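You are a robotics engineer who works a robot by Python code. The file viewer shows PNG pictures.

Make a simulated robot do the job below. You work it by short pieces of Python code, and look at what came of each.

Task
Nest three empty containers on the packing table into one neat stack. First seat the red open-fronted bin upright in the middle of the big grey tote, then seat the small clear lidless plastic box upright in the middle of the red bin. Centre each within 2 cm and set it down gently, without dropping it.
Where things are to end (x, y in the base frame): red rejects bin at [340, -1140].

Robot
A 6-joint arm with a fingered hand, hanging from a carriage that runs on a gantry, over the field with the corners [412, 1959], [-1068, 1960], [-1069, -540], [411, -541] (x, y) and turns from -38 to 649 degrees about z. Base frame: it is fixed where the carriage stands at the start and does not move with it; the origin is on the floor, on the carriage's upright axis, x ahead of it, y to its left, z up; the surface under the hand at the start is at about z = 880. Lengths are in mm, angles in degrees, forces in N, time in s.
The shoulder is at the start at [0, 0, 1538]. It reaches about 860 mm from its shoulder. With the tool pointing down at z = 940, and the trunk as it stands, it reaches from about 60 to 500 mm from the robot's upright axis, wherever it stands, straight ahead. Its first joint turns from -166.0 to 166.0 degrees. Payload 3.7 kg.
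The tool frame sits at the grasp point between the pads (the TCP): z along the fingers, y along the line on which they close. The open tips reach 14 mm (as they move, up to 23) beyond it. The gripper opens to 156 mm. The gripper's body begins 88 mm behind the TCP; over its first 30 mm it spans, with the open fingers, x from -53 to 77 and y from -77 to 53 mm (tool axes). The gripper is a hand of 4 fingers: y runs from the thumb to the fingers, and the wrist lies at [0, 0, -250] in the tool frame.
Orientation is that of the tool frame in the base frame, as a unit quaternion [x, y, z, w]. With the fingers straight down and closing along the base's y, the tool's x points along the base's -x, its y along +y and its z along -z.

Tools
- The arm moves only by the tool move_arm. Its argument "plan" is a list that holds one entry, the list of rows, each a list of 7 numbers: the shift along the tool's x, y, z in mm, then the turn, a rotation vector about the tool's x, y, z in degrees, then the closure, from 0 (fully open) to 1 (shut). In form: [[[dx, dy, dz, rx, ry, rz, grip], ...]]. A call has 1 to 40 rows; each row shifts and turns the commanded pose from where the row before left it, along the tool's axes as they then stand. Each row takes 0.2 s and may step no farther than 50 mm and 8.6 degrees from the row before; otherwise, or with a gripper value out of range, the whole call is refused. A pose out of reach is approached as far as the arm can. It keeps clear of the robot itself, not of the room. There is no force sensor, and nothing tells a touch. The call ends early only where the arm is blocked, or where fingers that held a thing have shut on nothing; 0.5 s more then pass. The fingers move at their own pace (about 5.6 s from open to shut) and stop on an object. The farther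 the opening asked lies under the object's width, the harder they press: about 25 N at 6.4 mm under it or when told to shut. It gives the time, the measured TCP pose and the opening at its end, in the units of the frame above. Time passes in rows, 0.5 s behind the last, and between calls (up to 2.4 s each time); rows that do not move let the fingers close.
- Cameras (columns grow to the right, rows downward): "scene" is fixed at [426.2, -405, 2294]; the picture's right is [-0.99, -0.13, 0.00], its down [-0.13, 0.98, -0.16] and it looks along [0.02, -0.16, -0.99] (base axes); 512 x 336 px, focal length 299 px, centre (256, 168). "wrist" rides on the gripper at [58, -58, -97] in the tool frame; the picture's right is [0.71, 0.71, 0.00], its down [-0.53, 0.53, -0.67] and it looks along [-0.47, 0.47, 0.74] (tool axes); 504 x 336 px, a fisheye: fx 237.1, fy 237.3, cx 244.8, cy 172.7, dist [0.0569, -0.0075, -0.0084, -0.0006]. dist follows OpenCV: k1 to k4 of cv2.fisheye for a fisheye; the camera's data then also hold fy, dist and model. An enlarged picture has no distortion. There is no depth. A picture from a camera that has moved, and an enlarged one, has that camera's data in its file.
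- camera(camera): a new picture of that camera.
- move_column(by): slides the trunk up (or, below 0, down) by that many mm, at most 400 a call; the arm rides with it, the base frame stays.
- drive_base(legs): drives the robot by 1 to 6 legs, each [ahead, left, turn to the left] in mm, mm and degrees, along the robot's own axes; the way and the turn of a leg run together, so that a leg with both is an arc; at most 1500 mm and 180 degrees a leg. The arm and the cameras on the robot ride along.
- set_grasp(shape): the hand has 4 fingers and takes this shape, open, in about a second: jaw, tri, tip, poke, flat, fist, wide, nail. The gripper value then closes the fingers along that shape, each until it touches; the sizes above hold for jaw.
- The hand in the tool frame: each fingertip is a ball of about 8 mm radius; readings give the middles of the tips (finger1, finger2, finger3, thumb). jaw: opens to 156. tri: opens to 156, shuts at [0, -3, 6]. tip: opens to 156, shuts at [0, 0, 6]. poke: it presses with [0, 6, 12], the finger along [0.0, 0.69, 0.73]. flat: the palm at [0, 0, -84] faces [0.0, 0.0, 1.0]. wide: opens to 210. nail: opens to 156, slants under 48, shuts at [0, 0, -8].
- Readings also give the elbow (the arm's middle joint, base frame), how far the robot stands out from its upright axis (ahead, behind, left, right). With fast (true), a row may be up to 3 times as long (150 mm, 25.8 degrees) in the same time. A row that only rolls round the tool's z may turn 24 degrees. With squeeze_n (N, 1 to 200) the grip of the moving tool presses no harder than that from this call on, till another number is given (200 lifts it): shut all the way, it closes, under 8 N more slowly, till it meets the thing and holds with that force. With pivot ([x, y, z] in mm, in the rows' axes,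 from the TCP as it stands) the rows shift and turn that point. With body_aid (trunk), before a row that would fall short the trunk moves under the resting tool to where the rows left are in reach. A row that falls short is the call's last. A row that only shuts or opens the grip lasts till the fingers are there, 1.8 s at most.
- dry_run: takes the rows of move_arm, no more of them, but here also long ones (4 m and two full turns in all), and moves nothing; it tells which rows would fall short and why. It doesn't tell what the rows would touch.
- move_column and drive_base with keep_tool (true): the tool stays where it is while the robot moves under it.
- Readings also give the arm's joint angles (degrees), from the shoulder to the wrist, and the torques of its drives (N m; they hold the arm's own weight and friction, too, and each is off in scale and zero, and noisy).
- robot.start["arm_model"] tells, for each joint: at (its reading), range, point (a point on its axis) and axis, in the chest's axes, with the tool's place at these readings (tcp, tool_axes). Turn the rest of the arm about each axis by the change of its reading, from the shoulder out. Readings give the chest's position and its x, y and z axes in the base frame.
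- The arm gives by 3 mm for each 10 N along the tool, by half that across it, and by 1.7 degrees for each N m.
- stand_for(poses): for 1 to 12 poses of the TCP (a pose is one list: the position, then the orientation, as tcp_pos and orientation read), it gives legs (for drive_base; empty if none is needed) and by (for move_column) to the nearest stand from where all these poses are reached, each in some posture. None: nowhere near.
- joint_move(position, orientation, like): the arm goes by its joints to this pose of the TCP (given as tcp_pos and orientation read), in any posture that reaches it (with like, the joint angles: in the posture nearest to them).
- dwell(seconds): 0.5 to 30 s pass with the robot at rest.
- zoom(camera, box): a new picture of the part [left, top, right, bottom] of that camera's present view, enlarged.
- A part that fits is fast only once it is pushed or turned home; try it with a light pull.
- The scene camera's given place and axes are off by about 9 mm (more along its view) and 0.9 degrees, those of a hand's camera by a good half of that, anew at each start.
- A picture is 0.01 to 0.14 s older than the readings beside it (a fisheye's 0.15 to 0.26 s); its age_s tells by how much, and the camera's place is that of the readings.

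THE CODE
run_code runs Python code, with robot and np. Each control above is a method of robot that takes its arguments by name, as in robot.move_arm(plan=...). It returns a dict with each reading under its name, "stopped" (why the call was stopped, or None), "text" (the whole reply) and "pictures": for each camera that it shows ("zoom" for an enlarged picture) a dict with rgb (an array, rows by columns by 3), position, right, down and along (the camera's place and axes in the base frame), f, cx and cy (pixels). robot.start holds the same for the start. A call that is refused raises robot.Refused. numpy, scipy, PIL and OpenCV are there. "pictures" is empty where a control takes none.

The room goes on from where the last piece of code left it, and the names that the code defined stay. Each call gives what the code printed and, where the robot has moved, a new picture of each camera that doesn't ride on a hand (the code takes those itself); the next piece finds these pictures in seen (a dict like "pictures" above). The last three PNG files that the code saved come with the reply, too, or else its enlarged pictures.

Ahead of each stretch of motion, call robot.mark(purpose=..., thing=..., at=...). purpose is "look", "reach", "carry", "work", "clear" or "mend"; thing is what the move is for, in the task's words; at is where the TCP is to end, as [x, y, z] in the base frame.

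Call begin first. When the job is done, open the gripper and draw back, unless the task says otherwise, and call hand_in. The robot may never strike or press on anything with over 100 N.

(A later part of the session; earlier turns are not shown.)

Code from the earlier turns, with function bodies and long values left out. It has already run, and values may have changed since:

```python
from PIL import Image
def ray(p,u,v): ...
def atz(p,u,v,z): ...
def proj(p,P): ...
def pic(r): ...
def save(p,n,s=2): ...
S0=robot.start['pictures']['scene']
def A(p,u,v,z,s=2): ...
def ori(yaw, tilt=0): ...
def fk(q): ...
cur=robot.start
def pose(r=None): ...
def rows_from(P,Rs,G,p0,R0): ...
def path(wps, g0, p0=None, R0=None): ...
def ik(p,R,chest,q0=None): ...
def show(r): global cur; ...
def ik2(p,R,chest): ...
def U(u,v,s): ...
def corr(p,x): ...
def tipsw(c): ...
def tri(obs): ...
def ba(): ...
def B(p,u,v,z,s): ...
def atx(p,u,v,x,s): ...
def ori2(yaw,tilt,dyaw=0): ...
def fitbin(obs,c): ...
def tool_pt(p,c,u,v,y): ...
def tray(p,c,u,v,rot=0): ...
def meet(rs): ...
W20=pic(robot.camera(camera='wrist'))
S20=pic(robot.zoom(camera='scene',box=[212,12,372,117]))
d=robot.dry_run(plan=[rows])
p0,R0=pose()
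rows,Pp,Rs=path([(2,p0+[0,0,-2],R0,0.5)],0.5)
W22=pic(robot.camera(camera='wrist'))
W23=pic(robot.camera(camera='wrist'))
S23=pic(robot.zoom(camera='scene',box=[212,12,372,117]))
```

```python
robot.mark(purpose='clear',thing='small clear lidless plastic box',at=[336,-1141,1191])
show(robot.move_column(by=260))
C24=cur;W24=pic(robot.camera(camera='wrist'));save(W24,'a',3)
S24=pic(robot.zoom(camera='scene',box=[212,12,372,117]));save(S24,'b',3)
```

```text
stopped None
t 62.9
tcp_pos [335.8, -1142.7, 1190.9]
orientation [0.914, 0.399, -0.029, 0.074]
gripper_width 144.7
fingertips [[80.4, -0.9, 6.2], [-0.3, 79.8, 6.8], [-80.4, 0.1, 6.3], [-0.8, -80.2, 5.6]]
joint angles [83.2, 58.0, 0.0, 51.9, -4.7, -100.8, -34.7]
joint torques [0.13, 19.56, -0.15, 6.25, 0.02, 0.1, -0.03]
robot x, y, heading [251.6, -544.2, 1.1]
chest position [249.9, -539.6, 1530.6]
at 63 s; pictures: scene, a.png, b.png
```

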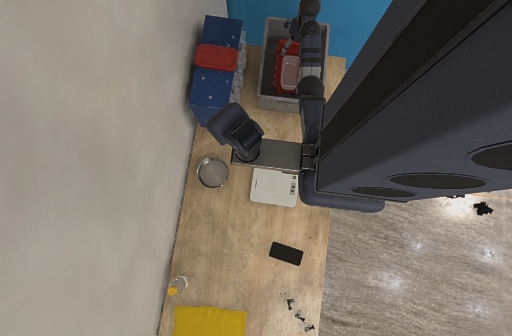

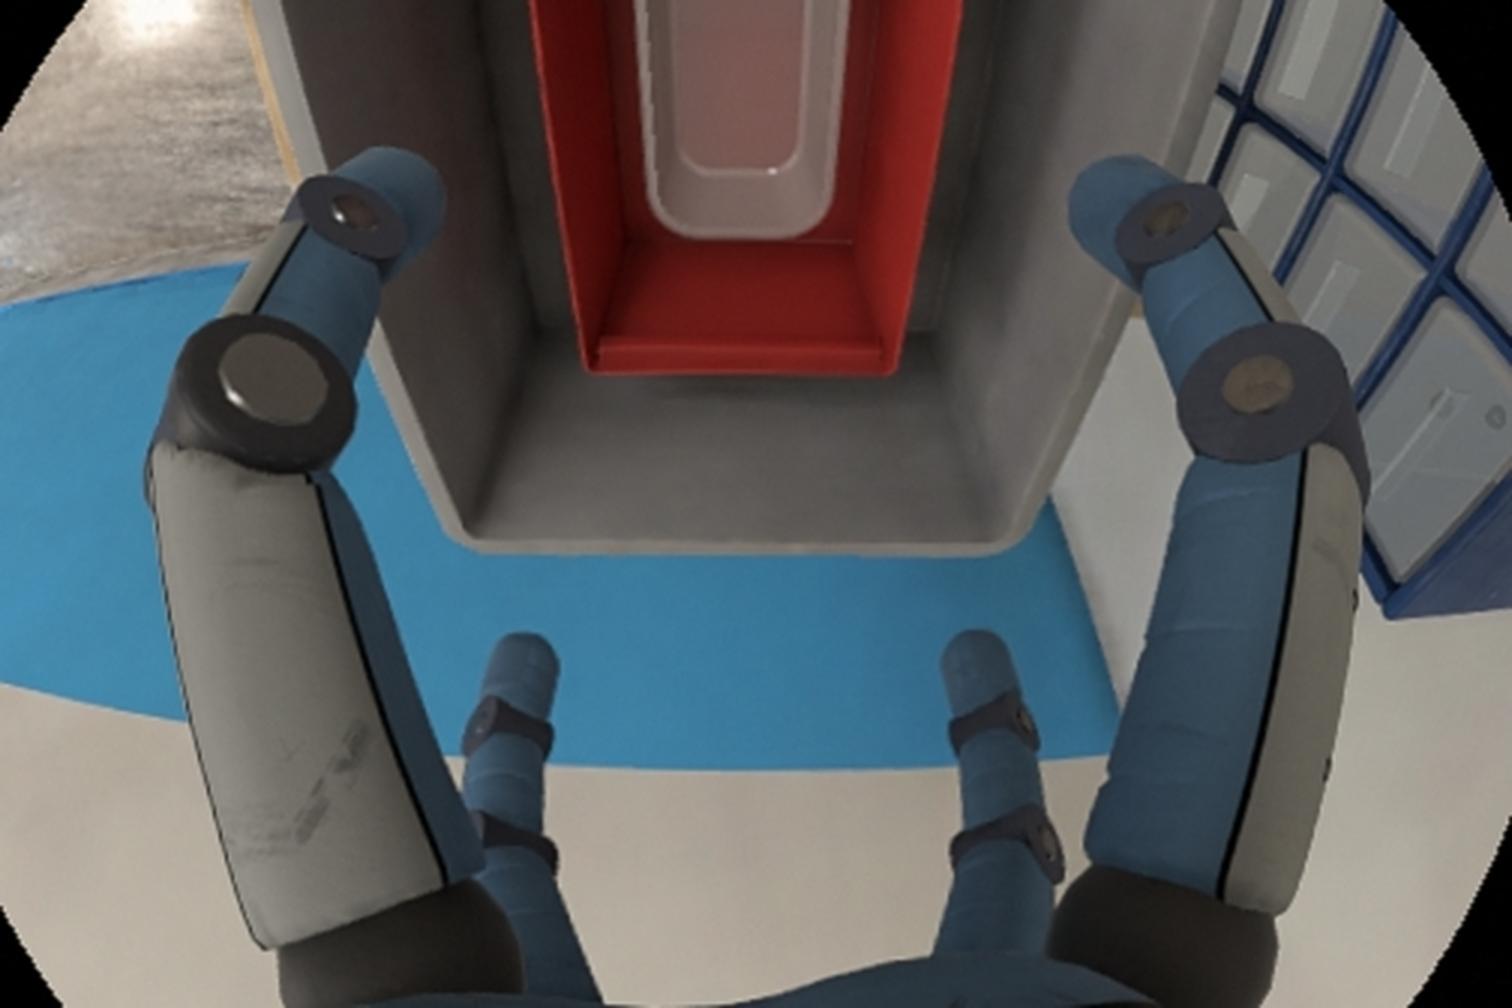

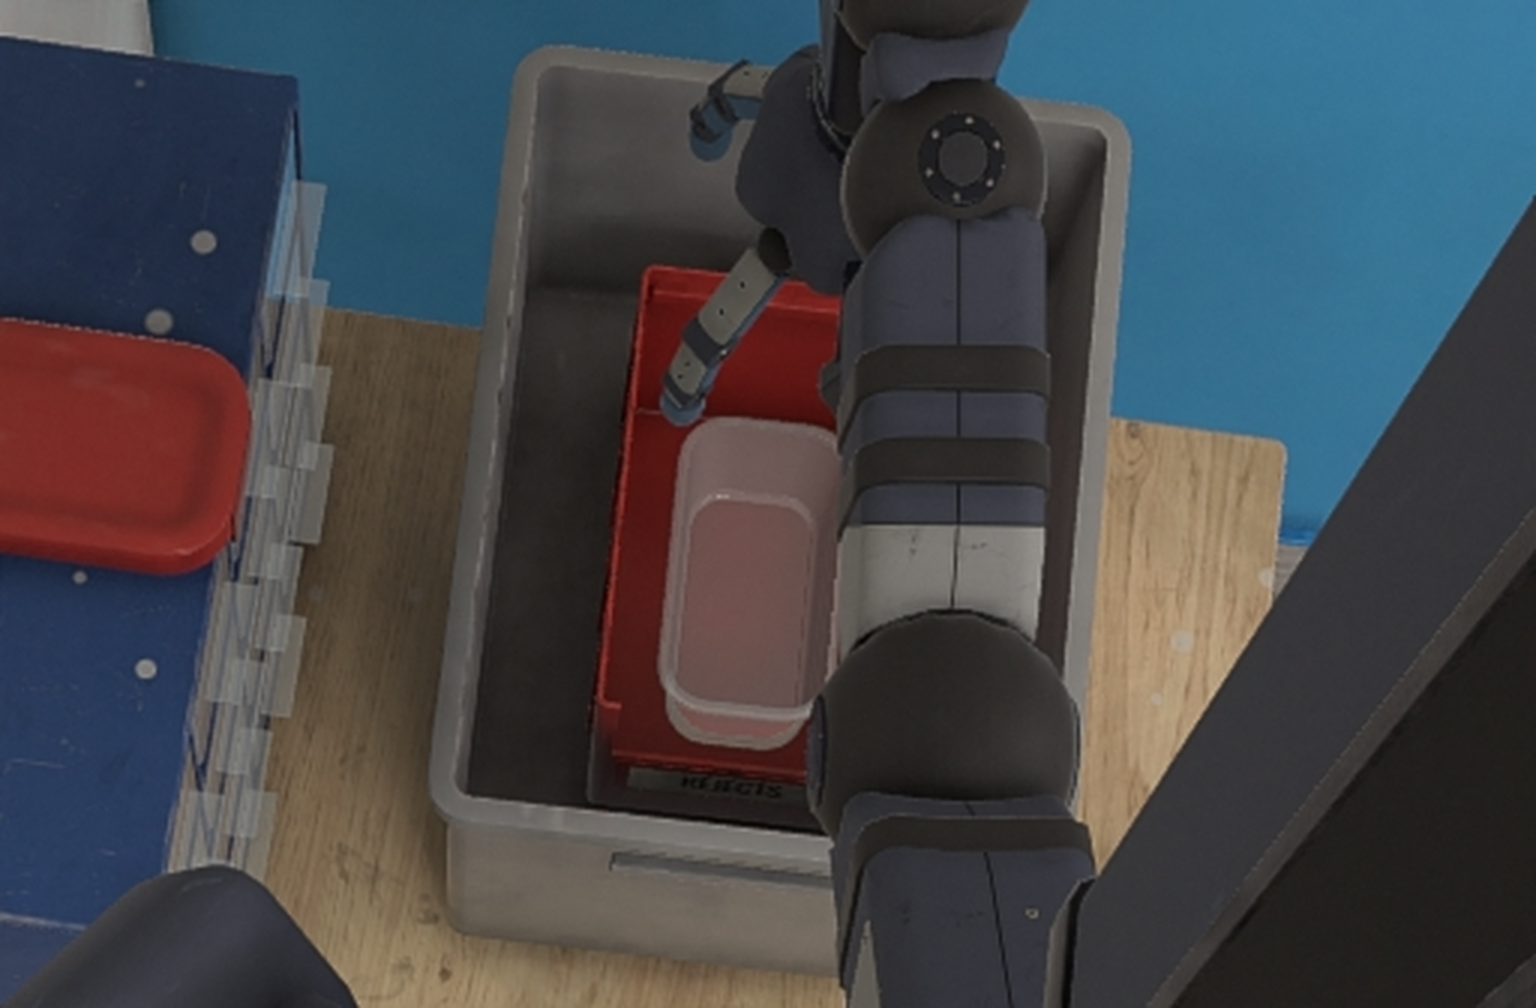

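```python
a,b_=B(S24,770,420,948,3),B(S24,745,718,948,3);print('box ends',a,b_,(a+b_)/2)
a,b_=B(W24,634,10,948,3),B(W24,850,10,948,3);print('box sides',a,b_,(a+b_)/2,'far end',B(W24,742,241,948,3))
print('bin',B(W24,584,373,1009,3),B(W24,898,376,1009,3),B(S24,643,264,1009,3),B(S24,596,707,1009,3))
print('tote far rim',B(W24,740,557,1058,3))
Sf=pic(robot.camera(camera='scene'))
Image.fromarray(np.hstack([S0['rgb'][:,150:360],Sf['rgb'][:,150:360]])).resize((1260,1008),Image.LANCZOS).save('a.png')
```

```text
box ends [  338.1 -1219.    948. ] [  331.  -1054.9   948. ] [  334.6 -1137.    948. ]
box sides [  288.9 -1108.2   948. ] [  379.6 -1104.5   948. ] [  334.2 -1106.3   948. ] far end [  339.1 -1223.    948. ]
bin [  264.4 -1261.8  1009. ] [  415.5 -1258.1  1009. ] [  414.3 -1256.2  1009. ] [  406.8 -1020.6  1009. ]
tote far rim [  342.3 -1340.9  1058. ]
at 63 s; pictures: a.png
```

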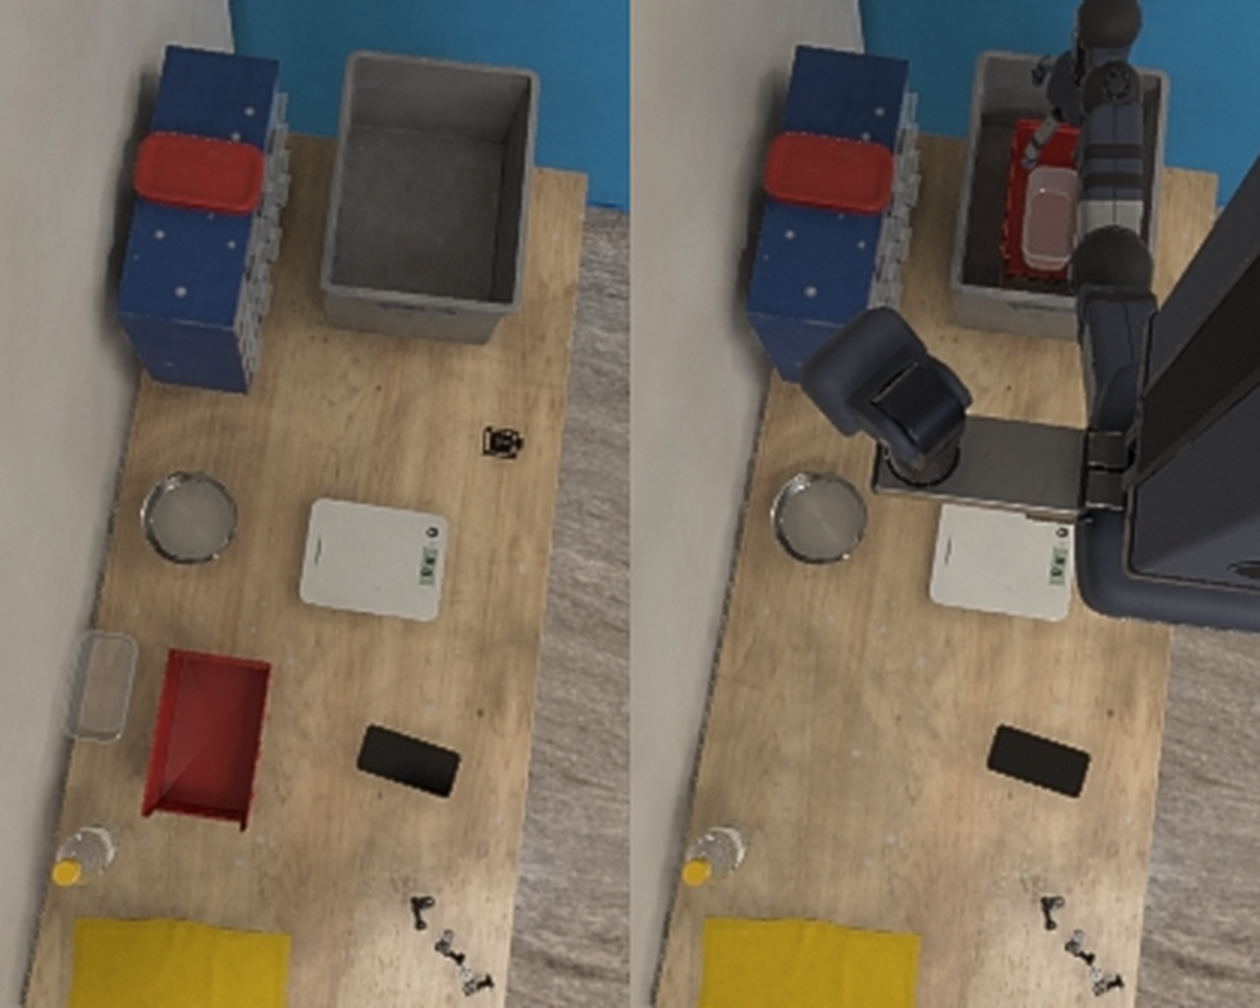

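Request:
hand_in()

```text
Handed in.
```

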